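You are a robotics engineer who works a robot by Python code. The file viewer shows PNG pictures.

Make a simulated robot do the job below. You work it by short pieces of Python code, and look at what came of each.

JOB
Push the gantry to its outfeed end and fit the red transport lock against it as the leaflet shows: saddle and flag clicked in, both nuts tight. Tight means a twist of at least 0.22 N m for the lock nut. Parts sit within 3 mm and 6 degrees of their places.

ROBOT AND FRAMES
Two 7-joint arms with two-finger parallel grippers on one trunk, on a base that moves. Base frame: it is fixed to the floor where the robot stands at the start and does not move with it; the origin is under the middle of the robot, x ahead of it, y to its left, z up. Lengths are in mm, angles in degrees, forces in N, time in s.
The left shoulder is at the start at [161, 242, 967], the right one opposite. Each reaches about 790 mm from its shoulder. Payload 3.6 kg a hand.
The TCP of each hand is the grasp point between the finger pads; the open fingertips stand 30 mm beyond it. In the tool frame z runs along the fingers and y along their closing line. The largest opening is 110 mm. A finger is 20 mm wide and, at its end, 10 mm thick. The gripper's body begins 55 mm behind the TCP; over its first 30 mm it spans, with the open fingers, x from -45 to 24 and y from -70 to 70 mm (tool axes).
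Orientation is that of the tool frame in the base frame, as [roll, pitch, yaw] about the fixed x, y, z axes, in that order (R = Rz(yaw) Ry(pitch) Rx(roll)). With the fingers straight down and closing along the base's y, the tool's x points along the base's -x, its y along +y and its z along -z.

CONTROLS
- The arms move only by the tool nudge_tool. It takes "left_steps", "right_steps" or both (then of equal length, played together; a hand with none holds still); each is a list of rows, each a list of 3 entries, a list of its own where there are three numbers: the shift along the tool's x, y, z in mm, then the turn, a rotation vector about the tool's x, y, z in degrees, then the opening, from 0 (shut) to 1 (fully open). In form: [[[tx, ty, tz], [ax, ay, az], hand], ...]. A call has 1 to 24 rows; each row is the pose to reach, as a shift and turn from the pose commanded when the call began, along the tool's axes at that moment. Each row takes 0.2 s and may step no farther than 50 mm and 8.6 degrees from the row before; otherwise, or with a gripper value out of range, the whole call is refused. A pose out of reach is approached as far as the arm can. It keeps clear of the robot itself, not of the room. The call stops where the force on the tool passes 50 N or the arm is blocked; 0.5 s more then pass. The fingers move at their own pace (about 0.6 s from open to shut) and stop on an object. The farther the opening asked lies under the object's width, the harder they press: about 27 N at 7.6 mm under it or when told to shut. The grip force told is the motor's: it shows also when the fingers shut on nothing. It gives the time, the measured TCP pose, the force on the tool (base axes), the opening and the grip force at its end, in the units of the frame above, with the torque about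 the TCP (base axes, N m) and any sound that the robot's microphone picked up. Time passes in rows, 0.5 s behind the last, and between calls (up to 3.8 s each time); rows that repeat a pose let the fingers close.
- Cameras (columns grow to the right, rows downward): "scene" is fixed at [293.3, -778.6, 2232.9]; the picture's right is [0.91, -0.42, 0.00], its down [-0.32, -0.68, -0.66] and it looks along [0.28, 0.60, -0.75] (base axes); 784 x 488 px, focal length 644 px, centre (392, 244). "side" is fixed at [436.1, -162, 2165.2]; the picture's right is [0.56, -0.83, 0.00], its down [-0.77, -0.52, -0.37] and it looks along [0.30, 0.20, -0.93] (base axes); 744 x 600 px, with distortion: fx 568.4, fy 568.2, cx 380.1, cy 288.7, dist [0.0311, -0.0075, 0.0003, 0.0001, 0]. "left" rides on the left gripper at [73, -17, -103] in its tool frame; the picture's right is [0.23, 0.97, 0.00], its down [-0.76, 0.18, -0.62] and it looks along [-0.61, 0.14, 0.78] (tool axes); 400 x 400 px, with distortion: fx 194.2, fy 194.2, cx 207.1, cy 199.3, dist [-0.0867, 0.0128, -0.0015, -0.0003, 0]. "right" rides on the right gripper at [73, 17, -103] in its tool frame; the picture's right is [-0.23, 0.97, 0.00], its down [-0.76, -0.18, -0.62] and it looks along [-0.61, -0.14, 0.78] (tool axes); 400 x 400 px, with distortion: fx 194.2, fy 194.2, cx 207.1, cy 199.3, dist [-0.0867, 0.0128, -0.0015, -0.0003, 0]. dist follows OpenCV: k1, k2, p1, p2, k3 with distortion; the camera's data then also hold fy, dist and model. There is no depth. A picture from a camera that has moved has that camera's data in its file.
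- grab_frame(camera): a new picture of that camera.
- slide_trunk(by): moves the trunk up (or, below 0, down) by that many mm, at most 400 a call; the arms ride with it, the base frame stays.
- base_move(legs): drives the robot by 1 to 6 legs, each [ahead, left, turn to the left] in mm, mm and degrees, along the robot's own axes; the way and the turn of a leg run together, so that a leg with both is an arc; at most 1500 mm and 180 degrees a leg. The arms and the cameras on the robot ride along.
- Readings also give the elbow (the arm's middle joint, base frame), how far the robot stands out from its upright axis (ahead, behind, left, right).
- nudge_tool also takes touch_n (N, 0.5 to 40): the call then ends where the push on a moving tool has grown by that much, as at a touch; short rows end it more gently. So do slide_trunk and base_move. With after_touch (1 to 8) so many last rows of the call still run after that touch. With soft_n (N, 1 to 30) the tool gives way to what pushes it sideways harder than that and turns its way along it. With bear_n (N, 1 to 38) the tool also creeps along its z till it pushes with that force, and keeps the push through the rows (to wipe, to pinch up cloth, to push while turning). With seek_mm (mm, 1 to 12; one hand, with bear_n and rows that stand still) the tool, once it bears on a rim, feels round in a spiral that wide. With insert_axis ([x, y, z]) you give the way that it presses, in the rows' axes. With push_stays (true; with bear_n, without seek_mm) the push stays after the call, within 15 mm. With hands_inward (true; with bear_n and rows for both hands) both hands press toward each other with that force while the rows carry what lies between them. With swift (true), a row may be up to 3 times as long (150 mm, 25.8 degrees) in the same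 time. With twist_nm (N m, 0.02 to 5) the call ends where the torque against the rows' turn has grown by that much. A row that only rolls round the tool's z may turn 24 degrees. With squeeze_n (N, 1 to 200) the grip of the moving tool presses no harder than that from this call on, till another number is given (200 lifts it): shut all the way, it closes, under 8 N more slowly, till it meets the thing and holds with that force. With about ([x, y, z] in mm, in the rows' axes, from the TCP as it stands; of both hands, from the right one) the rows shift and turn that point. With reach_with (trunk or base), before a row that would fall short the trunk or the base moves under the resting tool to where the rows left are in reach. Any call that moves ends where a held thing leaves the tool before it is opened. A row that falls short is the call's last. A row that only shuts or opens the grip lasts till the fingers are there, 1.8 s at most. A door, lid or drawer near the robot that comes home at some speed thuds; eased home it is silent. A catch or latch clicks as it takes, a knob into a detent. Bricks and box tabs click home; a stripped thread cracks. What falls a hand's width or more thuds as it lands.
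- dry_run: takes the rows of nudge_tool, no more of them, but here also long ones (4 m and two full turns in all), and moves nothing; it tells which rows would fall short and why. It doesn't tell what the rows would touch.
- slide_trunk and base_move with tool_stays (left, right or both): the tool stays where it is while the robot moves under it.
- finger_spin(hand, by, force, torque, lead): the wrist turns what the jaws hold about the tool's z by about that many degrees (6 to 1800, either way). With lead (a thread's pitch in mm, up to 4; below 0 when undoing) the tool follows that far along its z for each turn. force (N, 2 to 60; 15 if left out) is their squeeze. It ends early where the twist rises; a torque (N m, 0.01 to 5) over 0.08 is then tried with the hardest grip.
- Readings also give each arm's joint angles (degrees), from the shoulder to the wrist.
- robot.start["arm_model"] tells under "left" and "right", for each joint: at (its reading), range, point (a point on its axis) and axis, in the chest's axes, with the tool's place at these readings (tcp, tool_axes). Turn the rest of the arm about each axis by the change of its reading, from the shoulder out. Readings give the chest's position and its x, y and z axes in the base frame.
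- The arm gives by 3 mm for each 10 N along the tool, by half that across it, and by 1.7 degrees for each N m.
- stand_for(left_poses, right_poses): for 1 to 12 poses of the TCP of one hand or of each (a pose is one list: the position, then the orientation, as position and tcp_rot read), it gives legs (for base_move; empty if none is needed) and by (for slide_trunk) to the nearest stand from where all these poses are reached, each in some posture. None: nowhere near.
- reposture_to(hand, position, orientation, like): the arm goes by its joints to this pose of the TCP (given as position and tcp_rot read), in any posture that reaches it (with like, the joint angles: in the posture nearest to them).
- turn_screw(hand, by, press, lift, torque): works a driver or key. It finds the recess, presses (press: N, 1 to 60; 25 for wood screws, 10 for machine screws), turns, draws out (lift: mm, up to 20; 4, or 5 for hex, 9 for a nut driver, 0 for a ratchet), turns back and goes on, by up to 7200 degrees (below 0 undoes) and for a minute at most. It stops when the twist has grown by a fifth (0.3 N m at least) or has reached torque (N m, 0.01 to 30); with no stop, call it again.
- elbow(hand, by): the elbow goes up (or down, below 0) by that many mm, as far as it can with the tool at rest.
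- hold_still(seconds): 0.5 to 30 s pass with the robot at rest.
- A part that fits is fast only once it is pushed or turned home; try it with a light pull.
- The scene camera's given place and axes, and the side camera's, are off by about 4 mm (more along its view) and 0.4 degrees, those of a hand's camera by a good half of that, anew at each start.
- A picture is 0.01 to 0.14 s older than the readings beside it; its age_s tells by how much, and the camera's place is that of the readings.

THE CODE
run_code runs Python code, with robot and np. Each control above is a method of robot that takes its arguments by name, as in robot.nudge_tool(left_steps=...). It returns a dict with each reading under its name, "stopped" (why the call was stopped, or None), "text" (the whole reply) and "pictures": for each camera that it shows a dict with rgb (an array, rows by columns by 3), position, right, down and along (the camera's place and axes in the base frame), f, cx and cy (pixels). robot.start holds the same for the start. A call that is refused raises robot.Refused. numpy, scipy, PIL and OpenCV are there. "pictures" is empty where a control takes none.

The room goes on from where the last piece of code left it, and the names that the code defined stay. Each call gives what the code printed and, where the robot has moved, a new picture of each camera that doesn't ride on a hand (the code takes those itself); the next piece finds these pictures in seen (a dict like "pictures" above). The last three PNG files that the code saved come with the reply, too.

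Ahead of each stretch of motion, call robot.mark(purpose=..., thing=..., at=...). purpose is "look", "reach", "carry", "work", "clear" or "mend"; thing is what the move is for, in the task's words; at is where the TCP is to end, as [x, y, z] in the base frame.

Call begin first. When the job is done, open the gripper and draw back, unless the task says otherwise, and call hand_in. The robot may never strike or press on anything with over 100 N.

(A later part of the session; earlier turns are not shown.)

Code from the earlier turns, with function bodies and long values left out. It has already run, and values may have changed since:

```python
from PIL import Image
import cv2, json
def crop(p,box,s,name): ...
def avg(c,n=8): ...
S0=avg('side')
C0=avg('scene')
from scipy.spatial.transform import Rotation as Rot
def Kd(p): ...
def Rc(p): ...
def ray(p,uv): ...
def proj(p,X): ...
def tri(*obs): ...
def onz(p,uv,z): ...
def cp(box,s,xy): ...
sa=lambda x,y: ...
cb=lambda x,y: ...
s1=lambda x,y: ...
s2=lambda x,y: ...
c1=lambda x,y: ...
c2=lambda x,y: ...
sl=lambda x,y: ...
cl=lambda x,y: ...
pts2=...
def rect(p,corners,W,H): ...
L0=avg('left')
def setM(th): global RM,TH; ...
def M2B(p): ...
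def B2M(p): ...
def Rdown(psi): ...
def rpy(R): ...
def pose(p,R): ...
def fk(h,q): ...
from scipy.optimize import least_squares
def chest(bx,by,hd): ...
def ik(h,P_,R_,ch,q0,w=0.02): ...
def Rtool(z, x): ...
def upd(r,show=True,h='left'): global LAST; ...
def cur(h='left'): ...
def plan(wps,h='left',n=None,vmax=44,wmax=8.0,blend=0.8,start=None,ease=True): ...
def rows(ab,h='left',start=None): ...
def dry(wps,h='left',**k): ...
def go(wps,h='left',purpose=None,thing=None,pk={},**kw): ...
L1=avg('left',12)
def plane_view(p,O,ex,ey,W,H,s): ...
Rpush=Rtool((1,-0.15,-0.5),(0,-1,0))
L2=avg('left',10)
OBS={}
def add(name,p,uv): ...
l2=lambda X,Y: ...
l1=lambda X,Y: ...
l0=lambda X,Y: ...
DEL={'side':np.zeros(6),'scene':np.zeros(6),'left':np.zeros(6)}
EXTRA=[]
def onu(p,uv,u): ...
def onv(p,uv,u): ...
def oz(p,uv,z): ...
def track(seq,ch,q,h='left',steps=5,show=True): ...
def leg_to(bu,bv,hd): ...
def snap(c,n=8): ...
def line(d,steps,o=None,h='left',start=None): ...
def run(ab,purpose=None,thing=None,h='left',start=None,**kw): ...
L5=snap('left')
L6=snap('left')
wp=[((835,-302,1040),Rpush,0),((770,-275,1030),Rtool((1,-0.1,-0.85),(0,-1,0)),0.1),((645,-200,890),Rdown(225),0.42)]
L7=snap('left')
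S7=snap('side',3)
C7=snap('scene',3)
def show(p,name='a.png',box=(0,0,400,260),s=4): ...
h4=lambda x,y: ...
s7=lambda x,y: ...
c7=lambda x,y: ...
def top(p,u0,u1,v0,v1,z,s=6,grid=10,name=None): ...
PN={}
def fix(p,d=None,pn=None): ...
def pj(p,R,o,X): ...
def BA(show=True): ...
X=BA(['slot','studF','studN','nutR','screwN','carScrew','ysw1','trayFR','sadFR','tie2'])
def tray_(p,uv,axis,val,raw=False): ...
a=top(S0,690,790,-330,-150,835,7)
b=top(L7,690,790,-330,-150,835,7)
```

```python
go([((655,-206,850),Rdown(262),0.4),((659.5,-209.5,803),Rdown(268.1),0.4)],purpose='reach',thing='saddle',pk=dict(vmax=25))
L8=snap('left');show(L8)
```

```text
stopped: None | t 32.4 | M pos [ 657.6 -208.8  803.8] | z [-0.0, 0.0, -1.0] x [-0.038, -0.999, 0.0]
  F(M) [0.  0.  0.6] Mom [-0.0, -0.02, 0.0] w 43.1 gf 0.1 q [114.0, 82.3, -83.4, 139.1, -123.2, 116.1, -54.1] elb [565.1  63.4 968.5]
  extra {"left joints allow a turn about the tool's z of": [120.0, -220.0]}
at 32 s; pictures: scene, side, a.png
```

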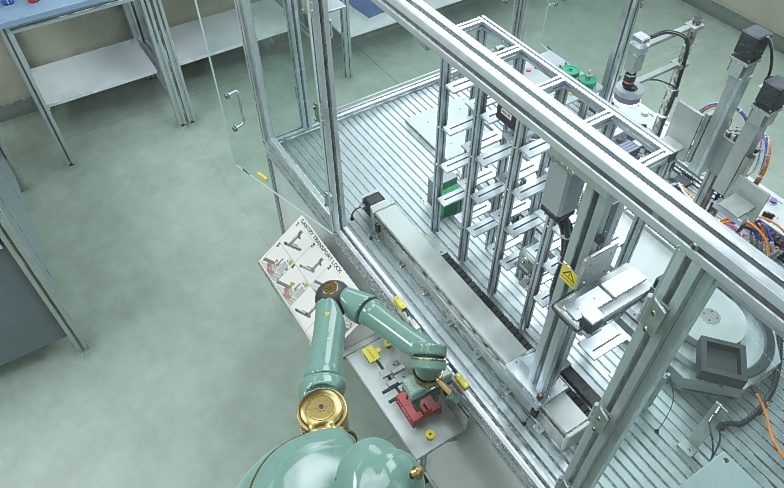

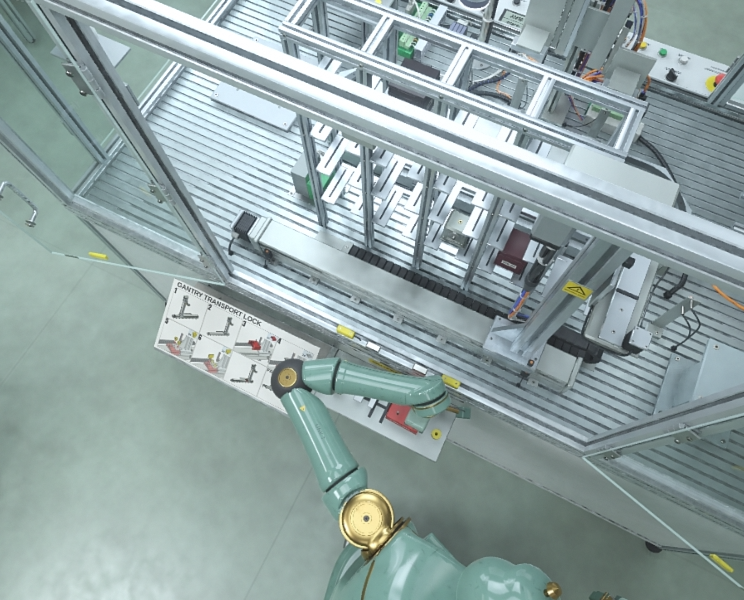

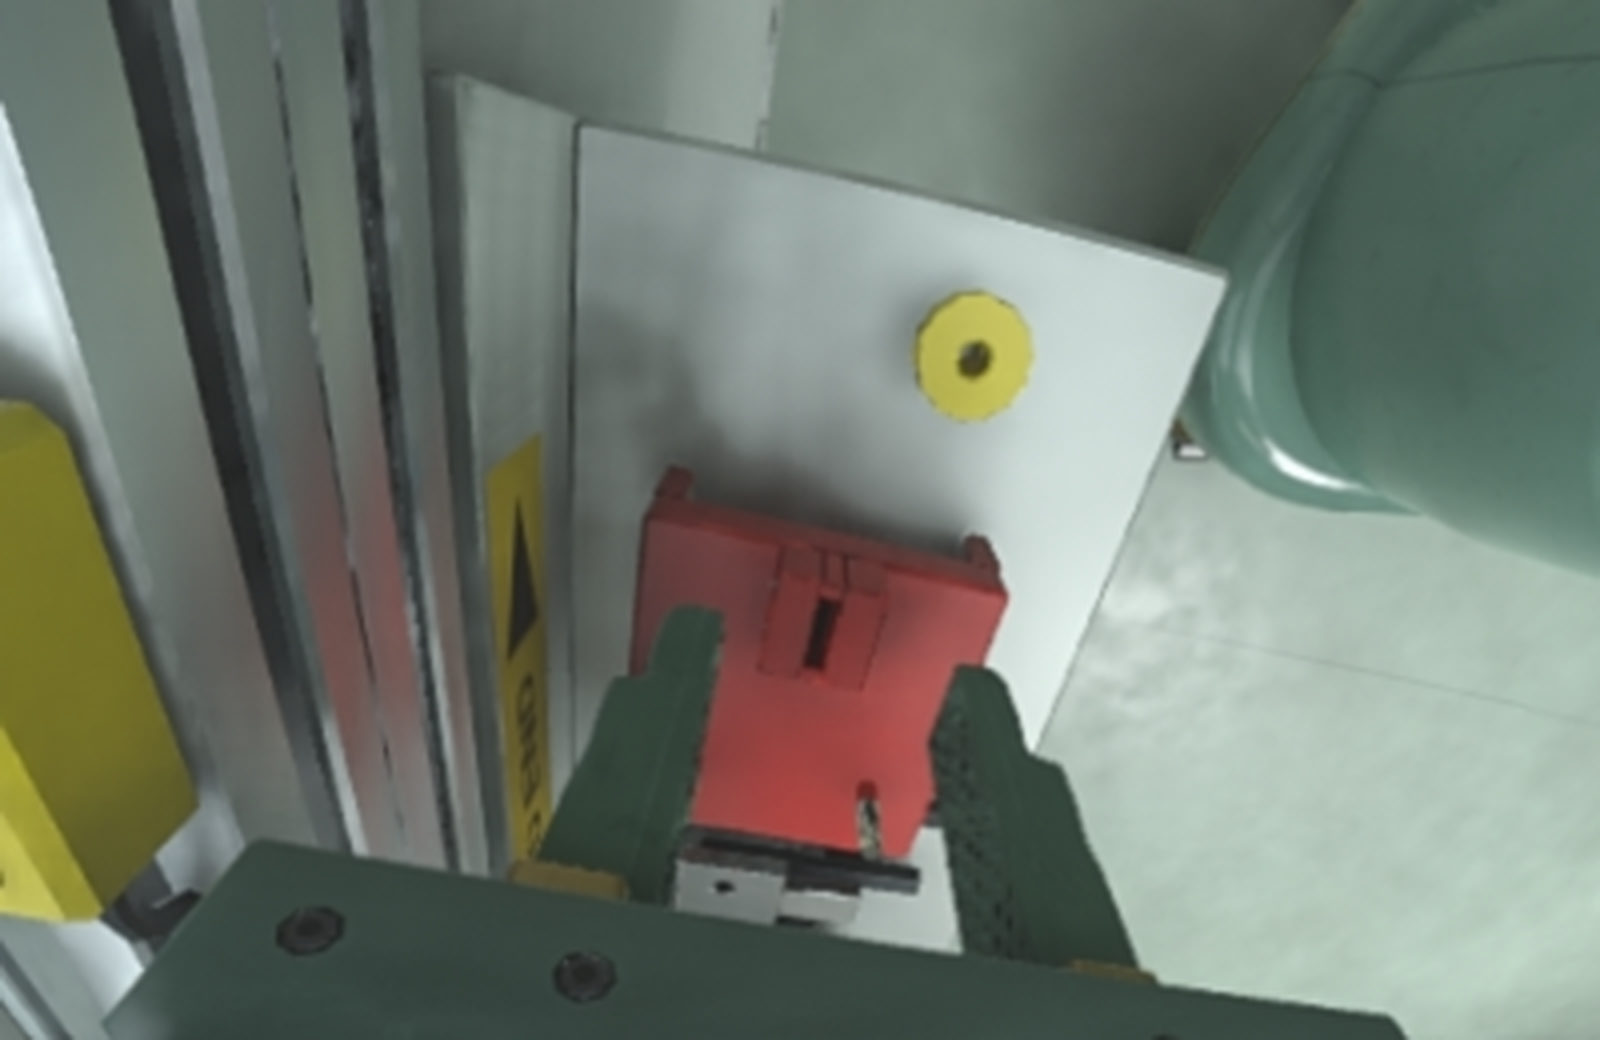

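```python
for k,uv in {'nutR':(974,358),'trayNR':(1227,277),'trayFR':(578,125),'sadFR':(644,516),'sadNR':(1007,598),'slot':(822,633),'studN':(871,853),'holeR':(724,887)}.items(): add(k,L8,h4(*uv))
add('holeR',L7,h4(922,729))
add('studNb',L8,h4(867,793));add('studNb',L7,h4(922,582))
add('lab',L8,h4(541,433));add('lab',L7,h4(588,532));add('lab2',L8,h4(487,472));add('lab2',L7,h4(561,569))
X=BA(['slot','studF','studN','studNb','nutR','trayNR','ysw1','trayFR','sadFR','sadNR','holeR','lab','lab2','screwN'])
zs=(X['sadFR'][2]+X['sadNR'][2]+X['studNb'][2])/3
top(L8,600,730,-280,-120,zs,8,name='a.png');top(L8,630,690,-240,-180,X['slot'][2],12,name='b.png');
```

```text
side [2.64, 1.66, -0.31, 0.06, 0.15, 0.01] sd [2.96, 3.1, 1.89, 0.13, 0.12, 0.08]
scene [2.87, 1.43, -1.67, 0.05, -0.34, 0.24] sd [3.32, 3.23, 2.86, 0.11, 0.11, 0.1]
left [0.97, -1.01, 1.38, 0.25, -0.07, -0.08] sd [0.8, 0.86, 0.88, 0.14, 0.13, 0.1]
nutR [ 638.1 -263.8  724.9] sd [0.8 0.9 1.7] [0.1, 0.2, 0.1, 0.1]
sadFR [ 701.6 -221.7  737.4] sd [0.8 1.  2.2] [0.2, 0.2, 0.6, 0.2]
sadNR [ 617.6 -218.5  735.7] sd [0.8 0.9 1.6] [0.3, 0.5, 1.1, 0.7]
studF [ 686.3 -159.5  762.7] sd [1.1 1.4 2.9] [0.3, 0.4, 0.3]
studN [ 637.7 -158.3  763.2] sd [0.7 1.  1.3] [0.3, 0.4, 0.4, 0.4]
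holeR [672.6 -89.9 714.3] sd [0.8 1.2 1.6] [0.3, 0.2, 0.2, 0.4]
trayNR [ 580.4 -290.5  697.9] sd [0.9 0.9 1.4] [0.1, 0.4, 0.1, 0.6, 0.3]
slot [ 660.2 -209.9  755.7] sd [0.7 0.9 1.6] [0.1, 1.0, 0.3, 0.4]
ysw1 [ 741.1 -253.7  859.7] sd [0.7 0.9 1.1] [0.4, 0.4, 0.3, 0.2]
screwN [ 866.5 -284.1  890.2] sd [1.2 1.2 2.2] [0.0, 0.1, 0.1]
trayFR [ 727.1 -289.6  702.1] sd [1.2 0.9 3. ] [0.2, 0.7, 1.0, 0.1]
studNb [ 638.  -158.1  739.3] sd [0.8 1.3 1.9] [0.1, 0.1]
lab [ 727.8 -231.7  724.7] sd [1.2 1.2 3.3] [0.0, 0.0]
lab2 [ 728.8 -231.5  755.8] sd [1.2 1.1 2.7] [0.2, 0.3]
at 32 s; pictures: a.png, b.png
```

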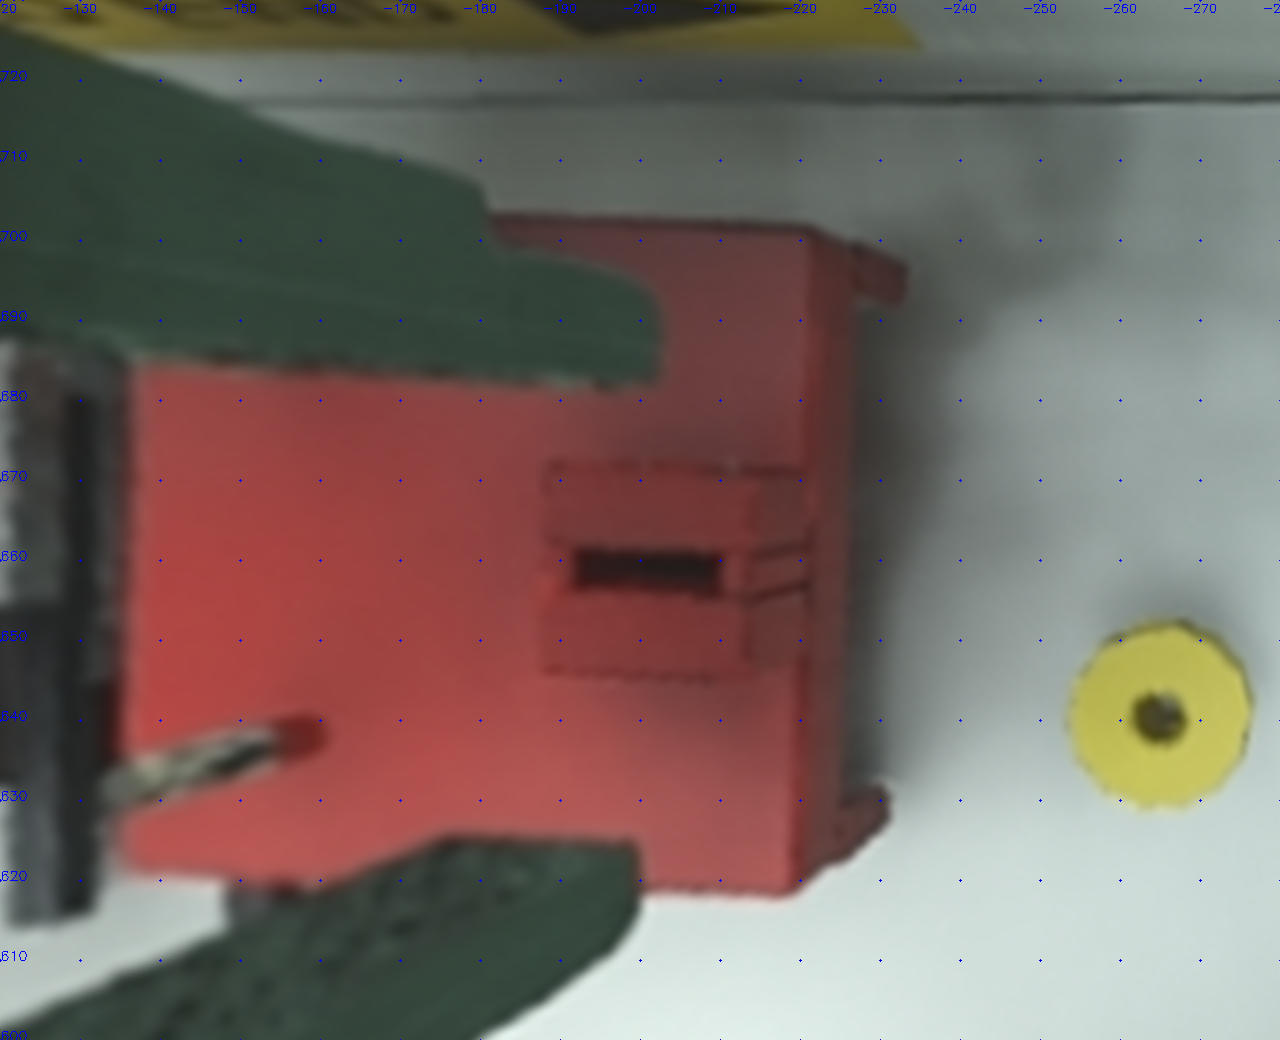

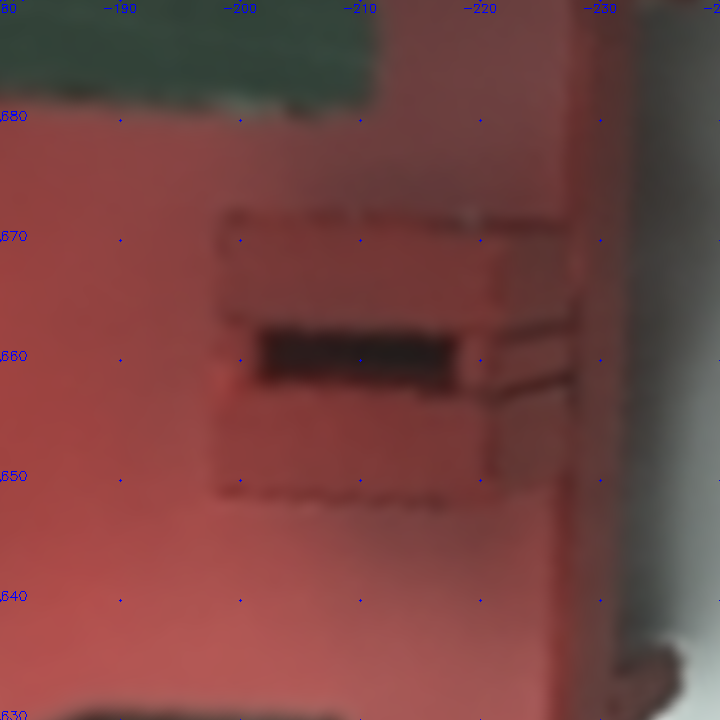

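```python
def grasp(P_,R_,o,thing,vmax=14,close=0.0,**kw):
    ab=plan([(P_,R_,o)],vmax=vmax); ab.append((ab[-1][0],ab[-1][1],close)); return run(ab,'reach',thing,**kw)
r=grasp((660.0,-209.5,770.3),Rdown(267.9),0.39,'saddle')
L9=snap('left');show(L9)
```

```text
stopped: None | t 34.2 | M pos [ 660.9 -208.9  771.9] | z [-0.0, -0.002, -1.0] x [-0.035, -0.999, 0.002]
  F(M) [ 0.7 -1.1  1.2] Mom [0.03, -0.14, 0.04] w 23.8 gf 27.4 q [108.8, 82.3, -85.9, 139.0, -126.1, 109.7, -50.8] elb [567.9  63.9 963.6]
  extra {"left joints allow a turn about the tool's z of": [120.0, -220.0]}
at 34 s; pictures: scene, side, a.png
```

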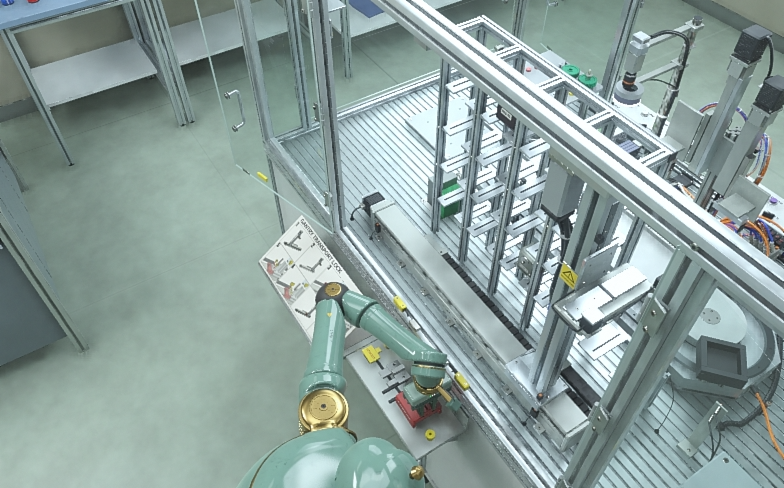

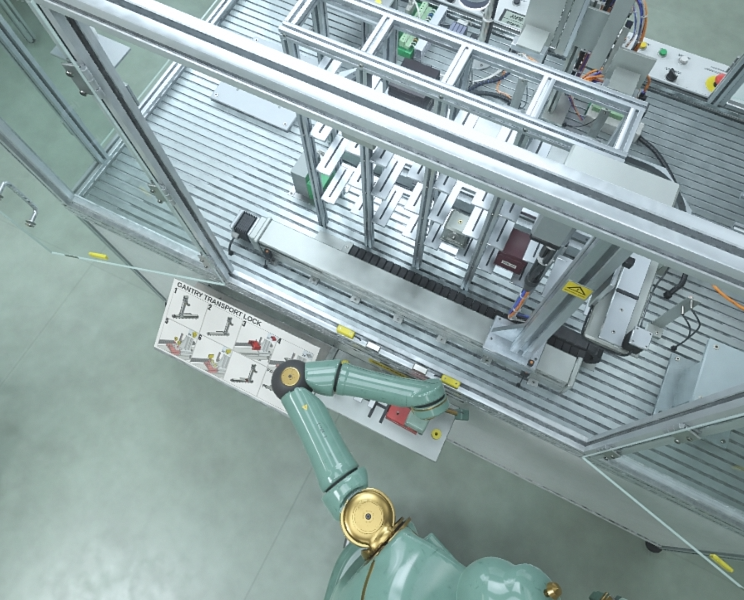

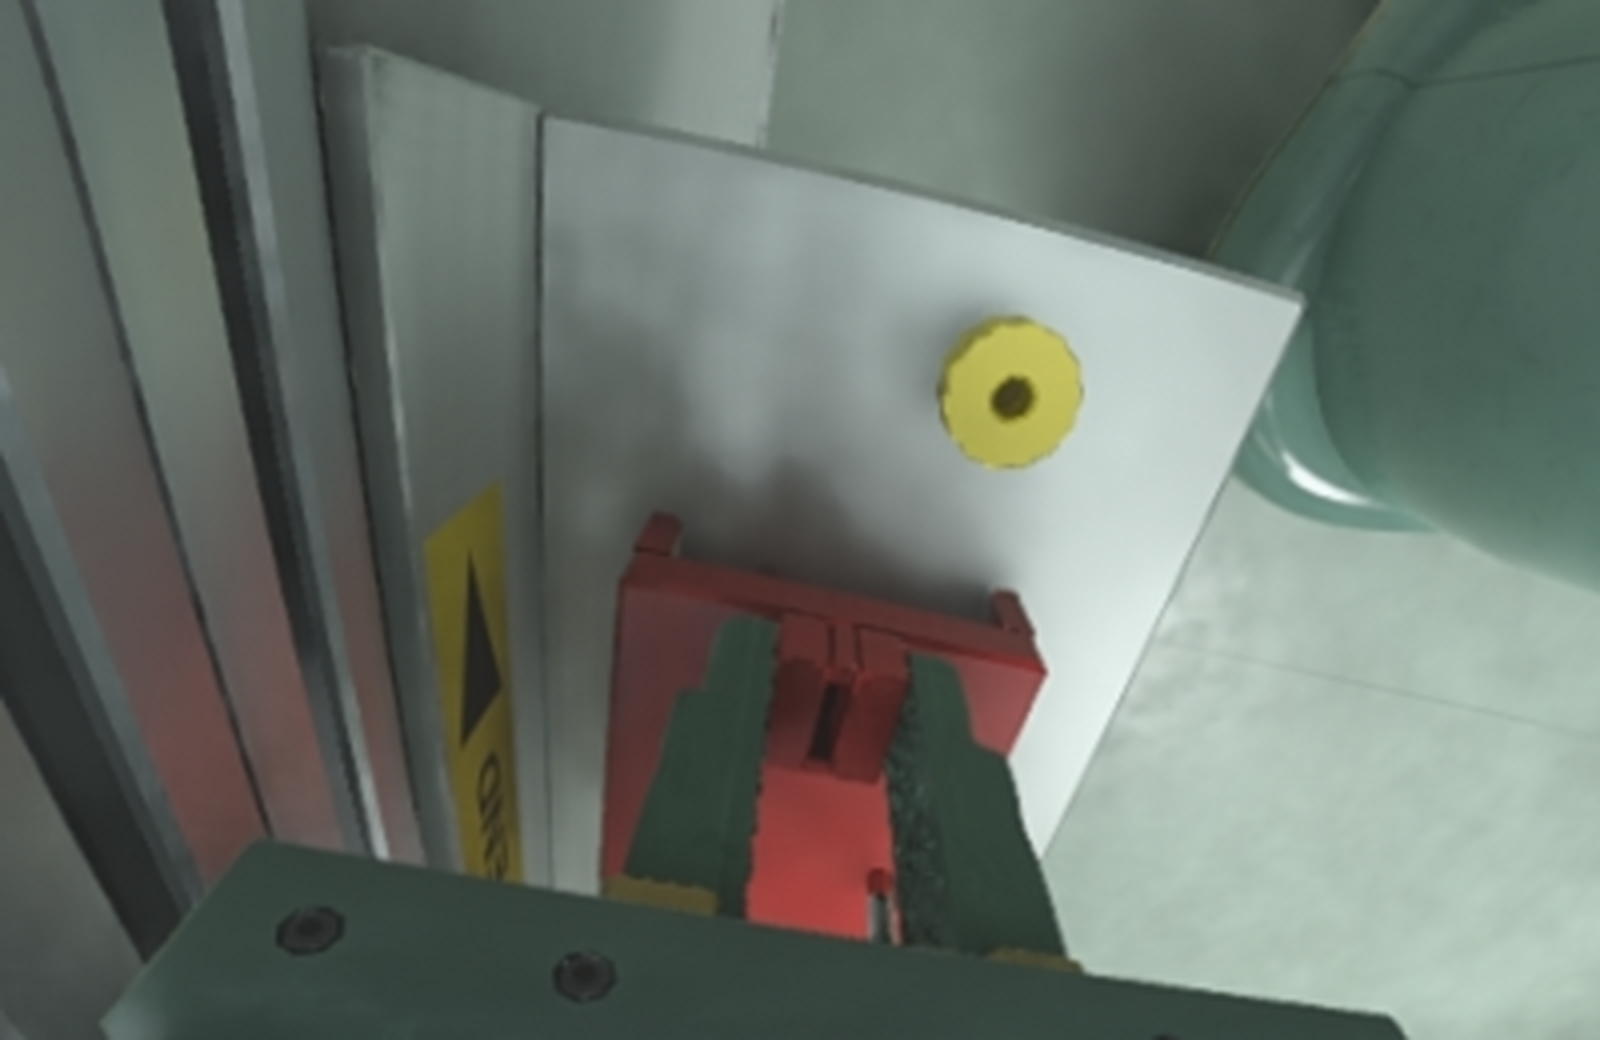

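```python
for k,uv in {'nutR':(1012,397),'trayNR':(1304,305),'trayFR':(541,118),'lab':(499,480),'lab2':(423,543)}.items(): add(k,L9,h4(*uv))
wp=[((658,-209,825),Rdown(268),0),((655,-205,900),Rdown(295),0)]
dry(wp+[((690,-185,975),Rdown(345),0),((790,-175,995),Rdown(410),0),((884,-194,970),Rdown(450.2),0)],vmax=60,wmax=12)
go(wp,purpose='carry',thing='saddle',pk=dict(vmax=25))
L10=snap('left');show(L10)
```

```text
19 rows: left hand would fall short: row 19 (row 19: joint 7 at its end (1 is at the shoulder); short by 4.0 mm and 103.0 degrees; another posture of the arm reaches the last pose; with reach_with the robot looks for a place from which the rows are in reach)
stopped: None | t 36.4 | M pos [ 653.2 -206.4  900. ] | z [0.004, -0.0, -1.0] x [0.421, -0.907, 0.002]
  F(M) [-0.  -0.3 -2.9] Mom [-0.12, -0.05, 0.0] w 23.8 gf 26.8 q [129.4, 78.9, -77.7, 134.6, -119.4, 136.9, -37.5] elb [574.7  53.  996.3]
  extra {"left joints allow a turn about the tool's z of": [130.0, -220.0]}
at 36 s; pictures: scene, side, a.png
```

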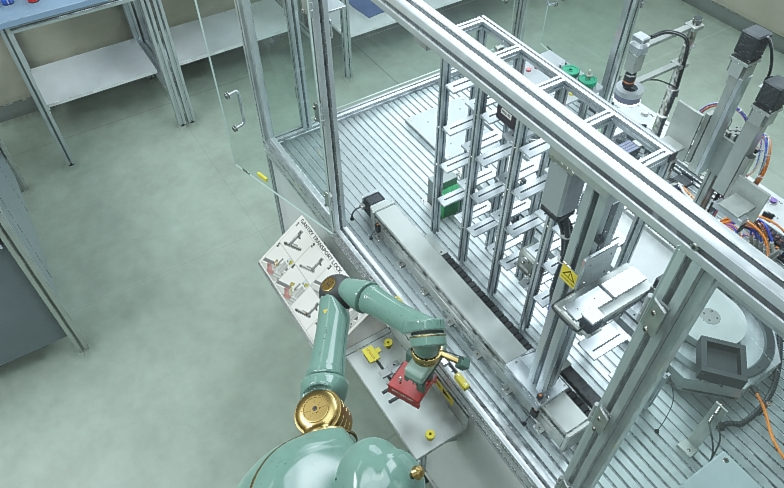

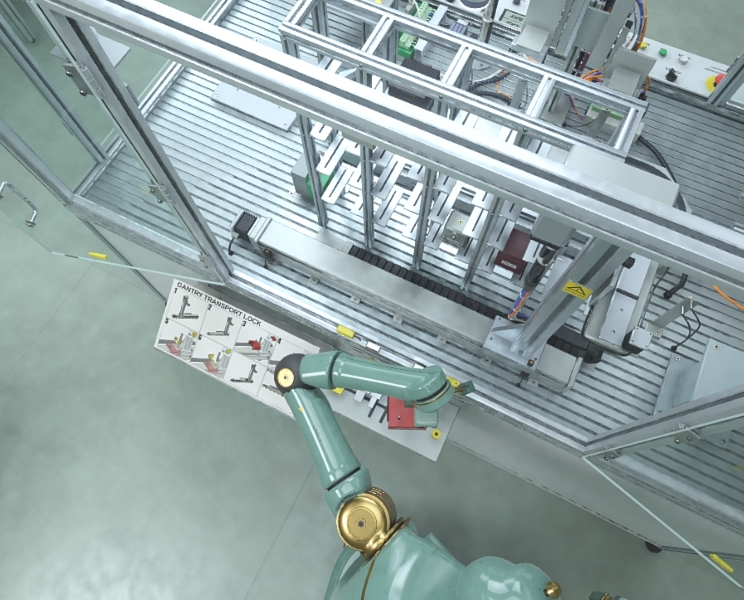

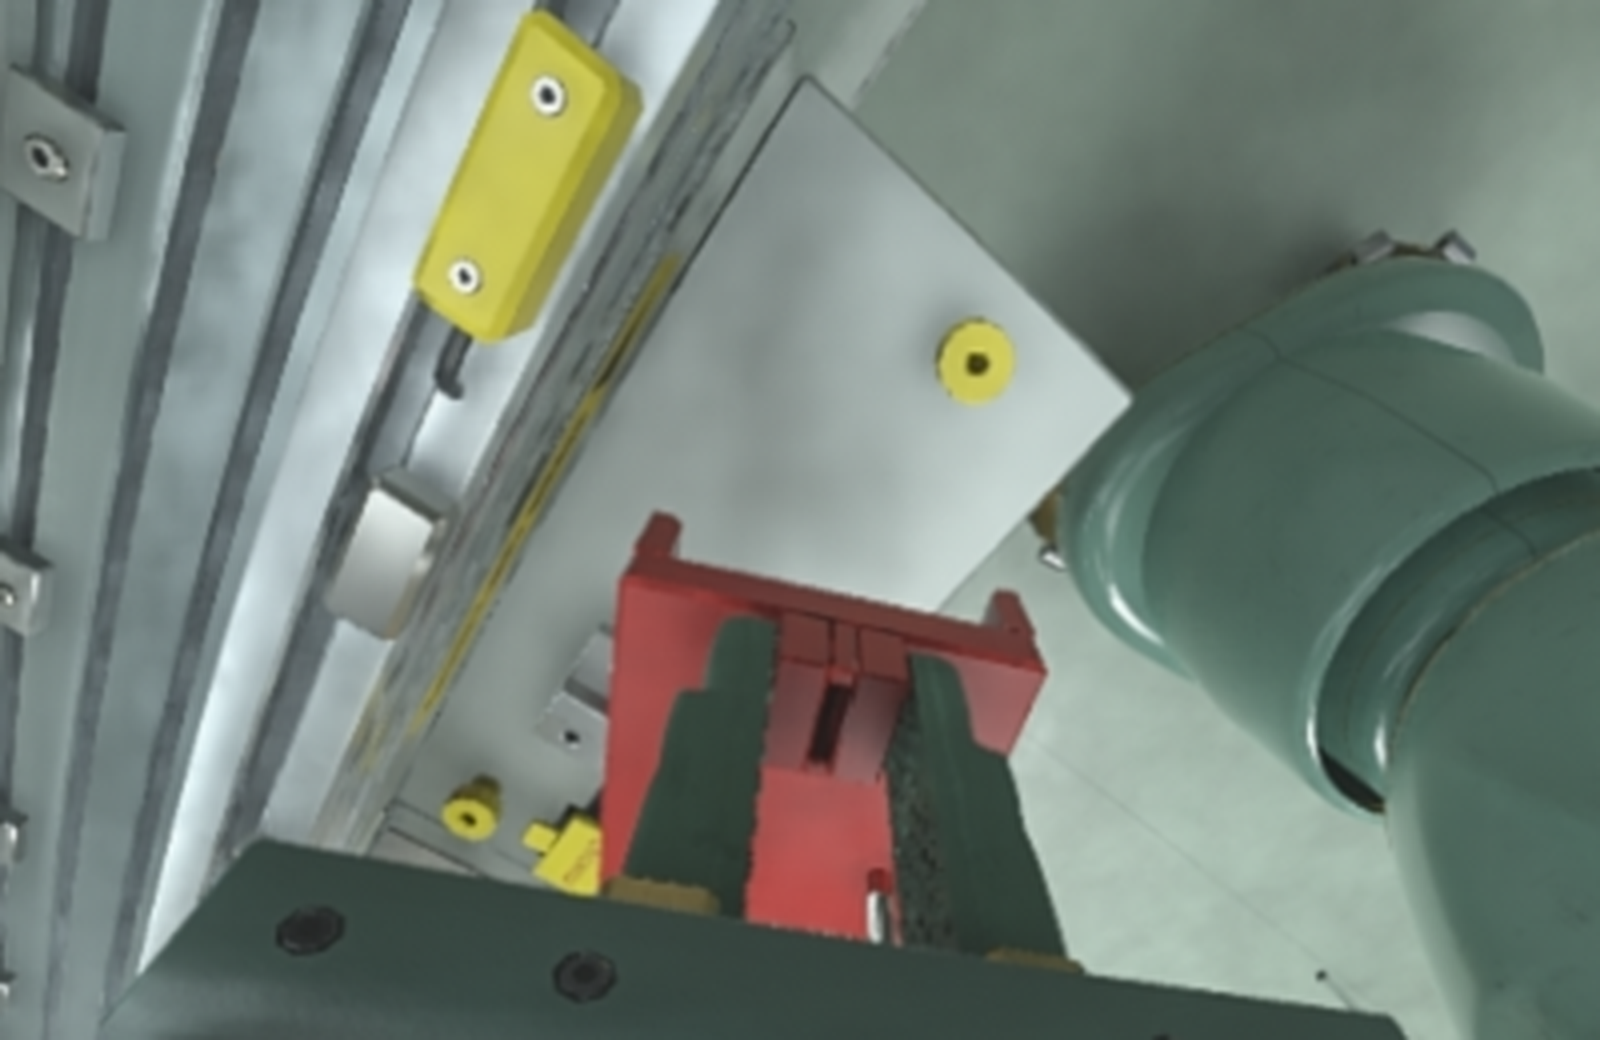

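```python
def rows(ab,h='left',start=None):
    p0,R0=start if start else cur(h);out=[];prev=np.zeros(3)
    for p,R,o in ab:
        rv=np.degrees(Rot.from_matrix(R0.T@R).as_rotvec());n=np.linalg.norm(rv)
        if n>90:
            alt=rv*(1-360/n)
            if np.linalg.norm(alt-prev)<np.linalg.norm(rv-prev):rv=alt
        prev=rv;out.append([(R0.T@(p-p0)).tolist(),rv.tolist(),float(o)])
    return out
def go(wps,h='left',purpose=None,thing=None,pk={},**kw):
    ab=plan(wps,h,**pk)
    t=robot.dry_run(**{h+'_steps':rows(ab,h)})['text']
    if 'every row is in reach' not in t: raise RuntimeError(t)
    return run(ab,purpose,thing,h,**kw)
for k,uv in {'nutR':(977,364),'trayNR':(1134,398),'trayFR':(806,76),'ysw1':(547,96),'ysw2':(464,276),'clamp1':(41,156),'nutL':(468,819),'holeL':(571,737)}.items(): add(k,L10,h4(*uv))
wp=[((680,-190,975),Rdown(335),0),((790,-172,995),Rdown(405),0),((872,-185,985),Rdown(443),0),((883,-192,970),Rdown(450.2),0)]
go(wp,purpose='carry',thing='saddle')
L11=snap('left');show(L11);S11=snap('side',3);C11=snap('scene',3);crop(C11,(450,290,590,430),7,'b.png')
```

```text
stopped: None | t 41.3 | M pos [ 883.5 -192.5  968.1] | z [-0.004, 0.005, -1.0] x [-0.005, 1.0, 0.005]
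  F(M) [-0.8  1.  -4.3] Mom [0.13, 0.0, 0.02] w 23.8 gf 27.1 q [141.5, 52.1, -98.3, 69.5, -133.2, 140.5, 73.7] elb [ 652.4  -50.2 1059.7]
  extra {"left joints allow a turn about the tool's z of": [250.0, -110.0]}
at 41 s; pictures: scene, side, a.png, b.png
```

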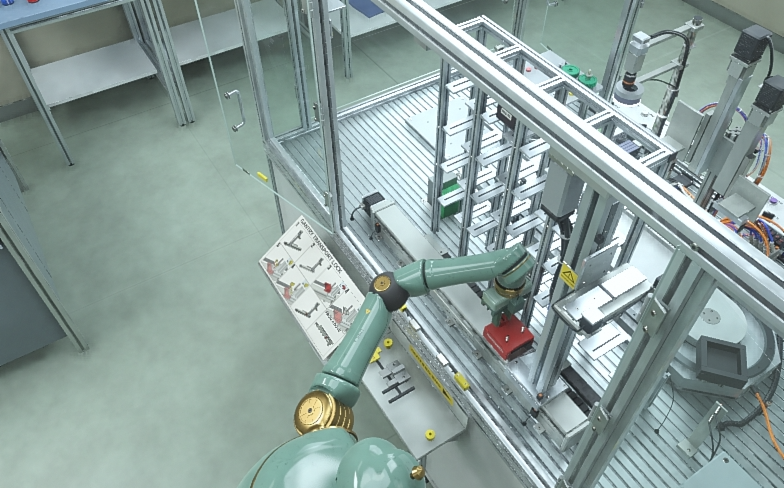

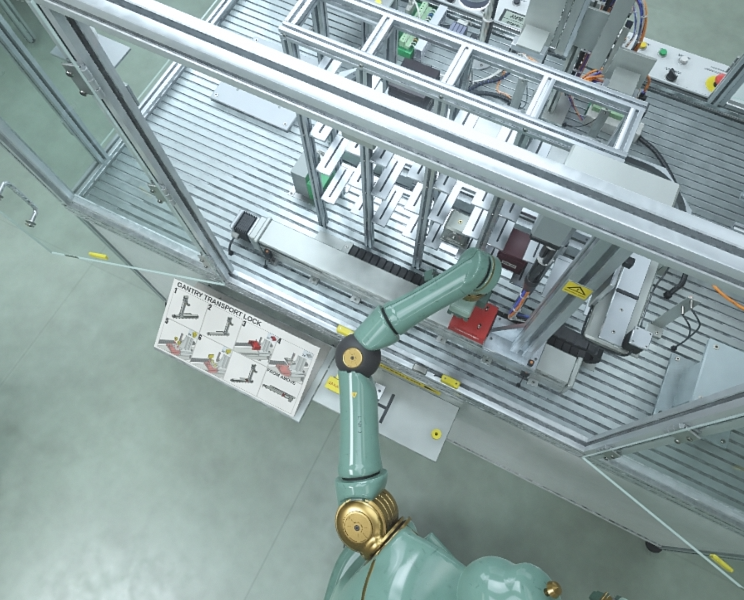

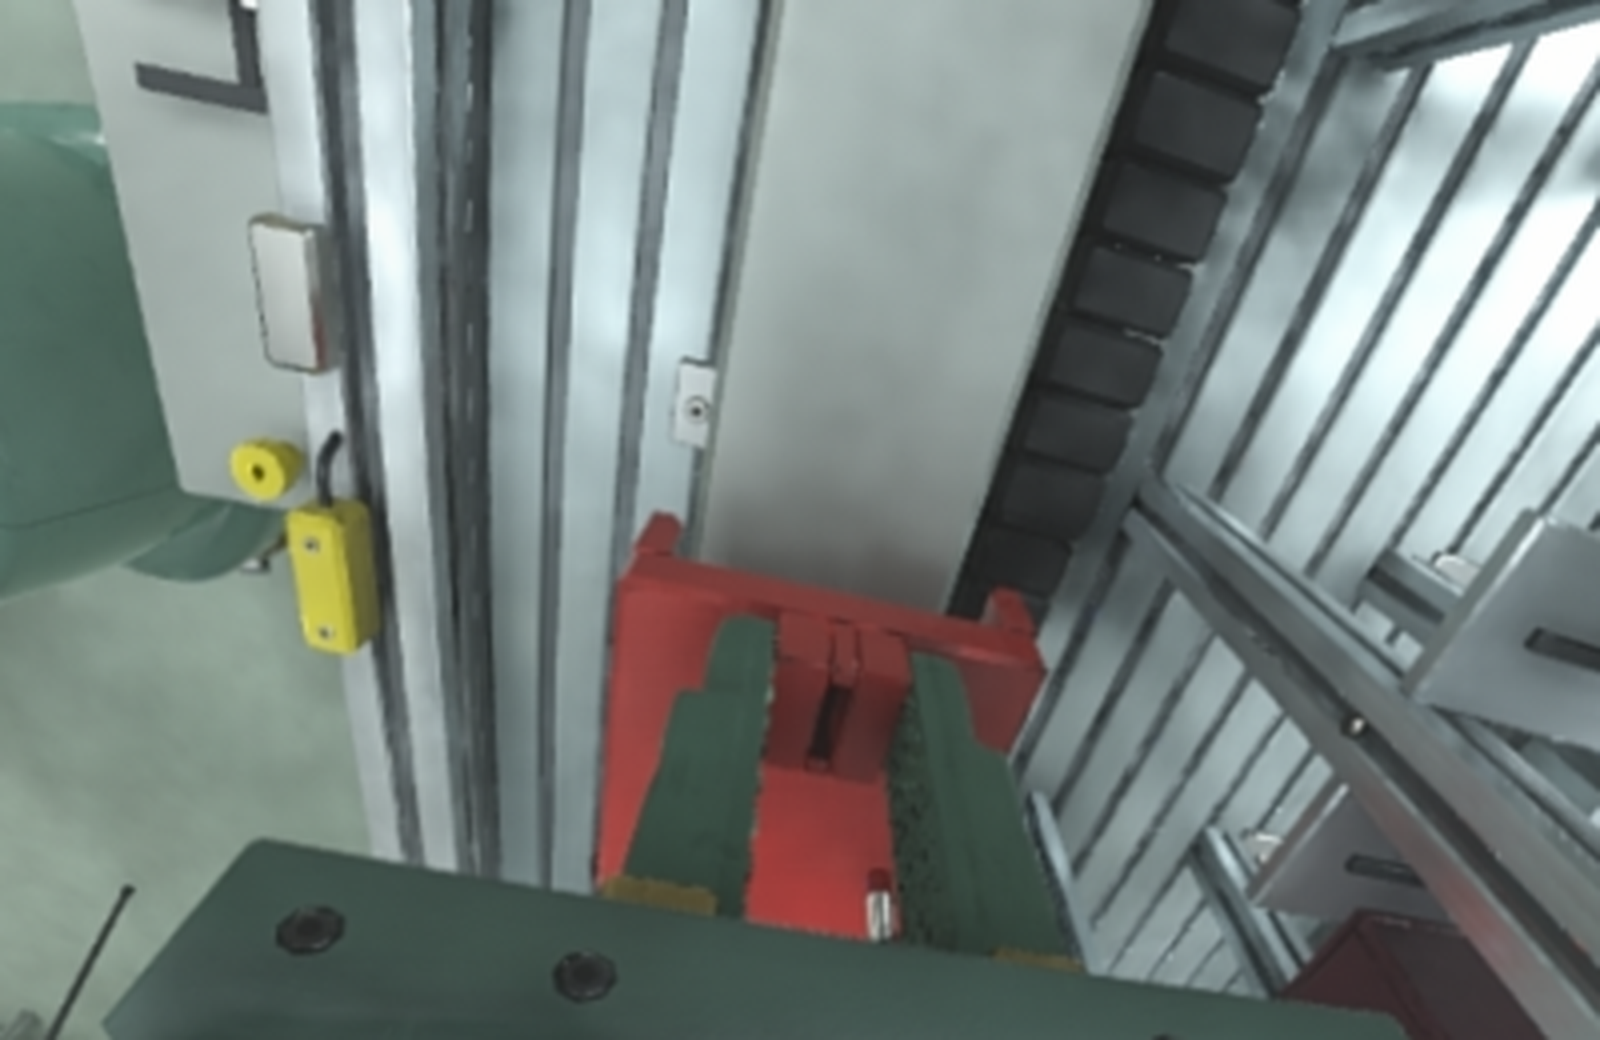

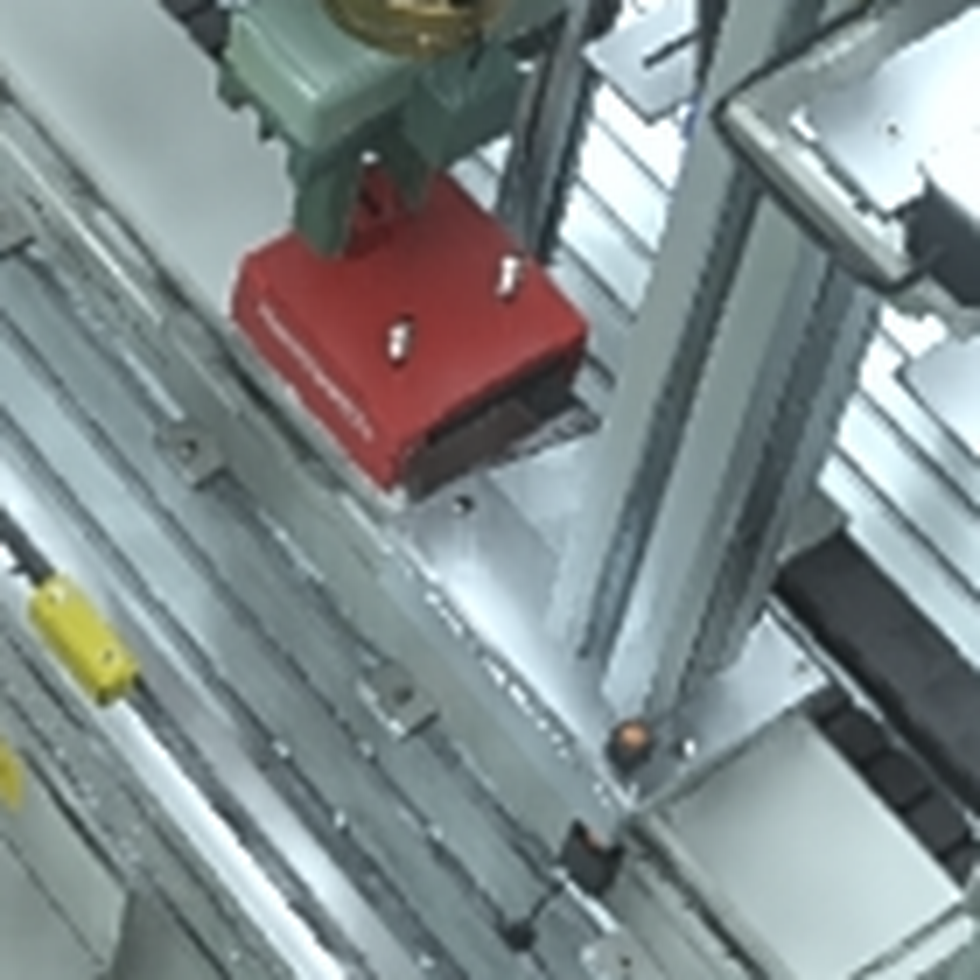

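```python
for k,uv in {'nutR':(258,472),'trayNR':(181,490),'ysw1':(324,633),'ysw2':(311,544),'clamp2':(696,411)}.items(): add(k,L11,h4(*uv))
add('clamp2',L10,h4(6,594));add('clamp2',L5,l2(557,1043));add('clamp2',S0,pts2['clamp2'][0]);add('clamp2',C11,cp((450,290),7,(190,447)))
X=BA(['slot','studF','studN','studNb','nutR','nutL','trayNR','ysw1','ysw2','trayFR','sadFR','sadNR','holeR','holeL','screwN','carNL2','clamp1','clamp2','railNR'])
top(L11,820,950,-250,-90,877,9,name='a.png');
top(S11,820,960,-340,-160,935,7,name='b.png');
def edge(p,z,v,u0,u1):
    us=np.arange(u0,u1,.1);uv=proj(fix(p),[M2B((u,v,z)) for u in us]).astype(np.float32)
    g=cv2.remap(p['rgb'].astype(np.float32).mean(2),uv[None,:,0],uv[None,:,1],cv2.INTER_CUBIC)[0];return us,g
for v in (-100,-125,-150):
    for u0,u1 in ((840,858),(912,926)):
        gs=[edge(L11,877,v+d,u0,u1) for d in range(-4,5)];us=gs[0][0];g=np.mean([x[1] for x in gs],0);print(v,u0,np.round(g[::10]).astype(int))
for uv in [(653,514),(680,519),(994,589),(1019,594)]: print(tray_(L11,h4(*uv),2,72),tray_(L11,h4(*uv),0,11.5))
for uv in [(621,581),(1046,672),(668,557),(990,622)]: print(tray_(L11,h4(*uv),0,11.5))
```

```text
side [4.08, 2.6, -0.38, 0.14, 0.07, 0.04] sd [3.03, 3.05, 1.76, 0.13, 0.12, 0.07]
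scene [2.7, 2.58, -2.32, 0.12, -0.33, 0.28] sd [3.3, 3.26, 2.58, 0.11, 0.11, 0.09]
left [-0.01, -0.7, 2.08, 0.23, -0.08, 0.22] sd [0.52, 0.58, 0.49, 0.1, 0.09, 0.09]
nutL [694.5  21.  722.6] sd [0.9 1.1 1.7] [0.7, 0.6, 0.4, 0.8]
nutR [ 638.2 -263.   723.7] sd [0.5 0.4 1.2] [0.2, 0.3, 0.1, 0.1, 0.4, 0.5, 0.1]
sadFR [ 702.3 -220.8  735.8] sd [0.6 0.8 2.1] [0.3, 0.4, 0.7, 0.2]
sadNR [ 618.  -217.5  735.2] sd [0.5 0.6 1.6] [0.5, 0.5, 1.2, 0.7]
studF [ 687.2 -158.4  761.2] sd [0.9 1.3 2.9] [0.3, 0.4, 0.3]
studN [ 638.4 -157.1  762.4] sd [0.5 0.8 1.3] [0.3, 0.4, 0.5, 0.4]
holeL [675.  -38.3 705.6] sd [0.7 1.3 2.2] [0.3, 0.4, 0.2]
holeR [673.5 -88.4 712.9] sd [0.5 1.1 1.6] [0.2, 0.2, 0.2, 0.3]
trayNR [ 580.3 -289.4  698.5] sd [0.6 0.5 1.1] [0.3, 0.4, 0.4, 0.7, 0.4, 0.3, 0.6, 0.1]
slot [ 660.7 -209.   754.9] sd [0.5 0.7 1.6] [0.1, 1.1, 0.3, 0.4]
ysw1 [ 740.7 -253.6  860.2] sd [0.3 0.4 0.8] [0.6, 0.3, 0.3, 1.2, 0.8, 0.2]
ysw2 [ 741.  -225.6  859.8] sd [0.4 0.4 0.8] [0.2, 0.8, 0.2, 0.6, 0.4]
railNR [ 847.  -481.3  880.3] sd [1.5 0.9 3.2] [0.3, 0.3]
clamp1 [ 868.6 -269.8  732. ] sd [20.2 24.  55.9] [12.8, 2.1, 45.1, 7.4, 134.0]
screwN [ 866.7 -283.2  890.5] sd [1.1 1.  2.2] [0.1, 0.2, 0.3]
carNL2 [ 842.7 -273.5  886.1] sd [0.9 1.  2.2] [0.2, 0.4, 0.2]
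trayFR [ 726.8 -289.2  702.1] sd [0.8 0.4 2.5] [0.5, 0.2, 1.2, 0.2, 0.4, 0.9]
studNb [ 638.6 -157.   738.4] sd [0.6 1.2 1.9] [0.1, 0.1]
clamp2 [ 838.2 -178.   817.4] sd [0.6 0.5 1.2] [0.6, 105.1, 2.1, 0.1, 2.1]
-100 840 [204 203 202 199 195 193 184 122  74 106 136 147 185 189 186 184 182 182]
-100 912 [167 166 165 140 123  83  34  35  36  36  39  42  43  44]
-125 840 [208 207 204 200 195 192 174 114  86 111 131 146 179 183 180 178 177 175]
-125 912 [165 165 164 140 124  83  41  41  40  39  43  46  47  48]
-150 840 [220 216 208 205 201 198 174 120  92 113 128 142 171 173 170 169 167 166]
-150 912 [148 149 147 136 123  76  38  37  39  40  45  49  49  50]
[  8.6 -41.7  72. ] [ 11.5 -40.5  64. ]
[  8.7 -35.7  72. ] [ 11.5 -34.8  64.4]
[ 8.5 38.  72. ] [11.5 35.5 63.8]
[ 8.7 44.3 72. ] [11.5 41.6 64.3]
[ 11.5 -39.6  28.5]
[11.5 39.2 27.4]
[ 11.5 -33.7  43. ]
[11.5 31.2 44.8]
at 41 s; pictures: a.png, b.png
```

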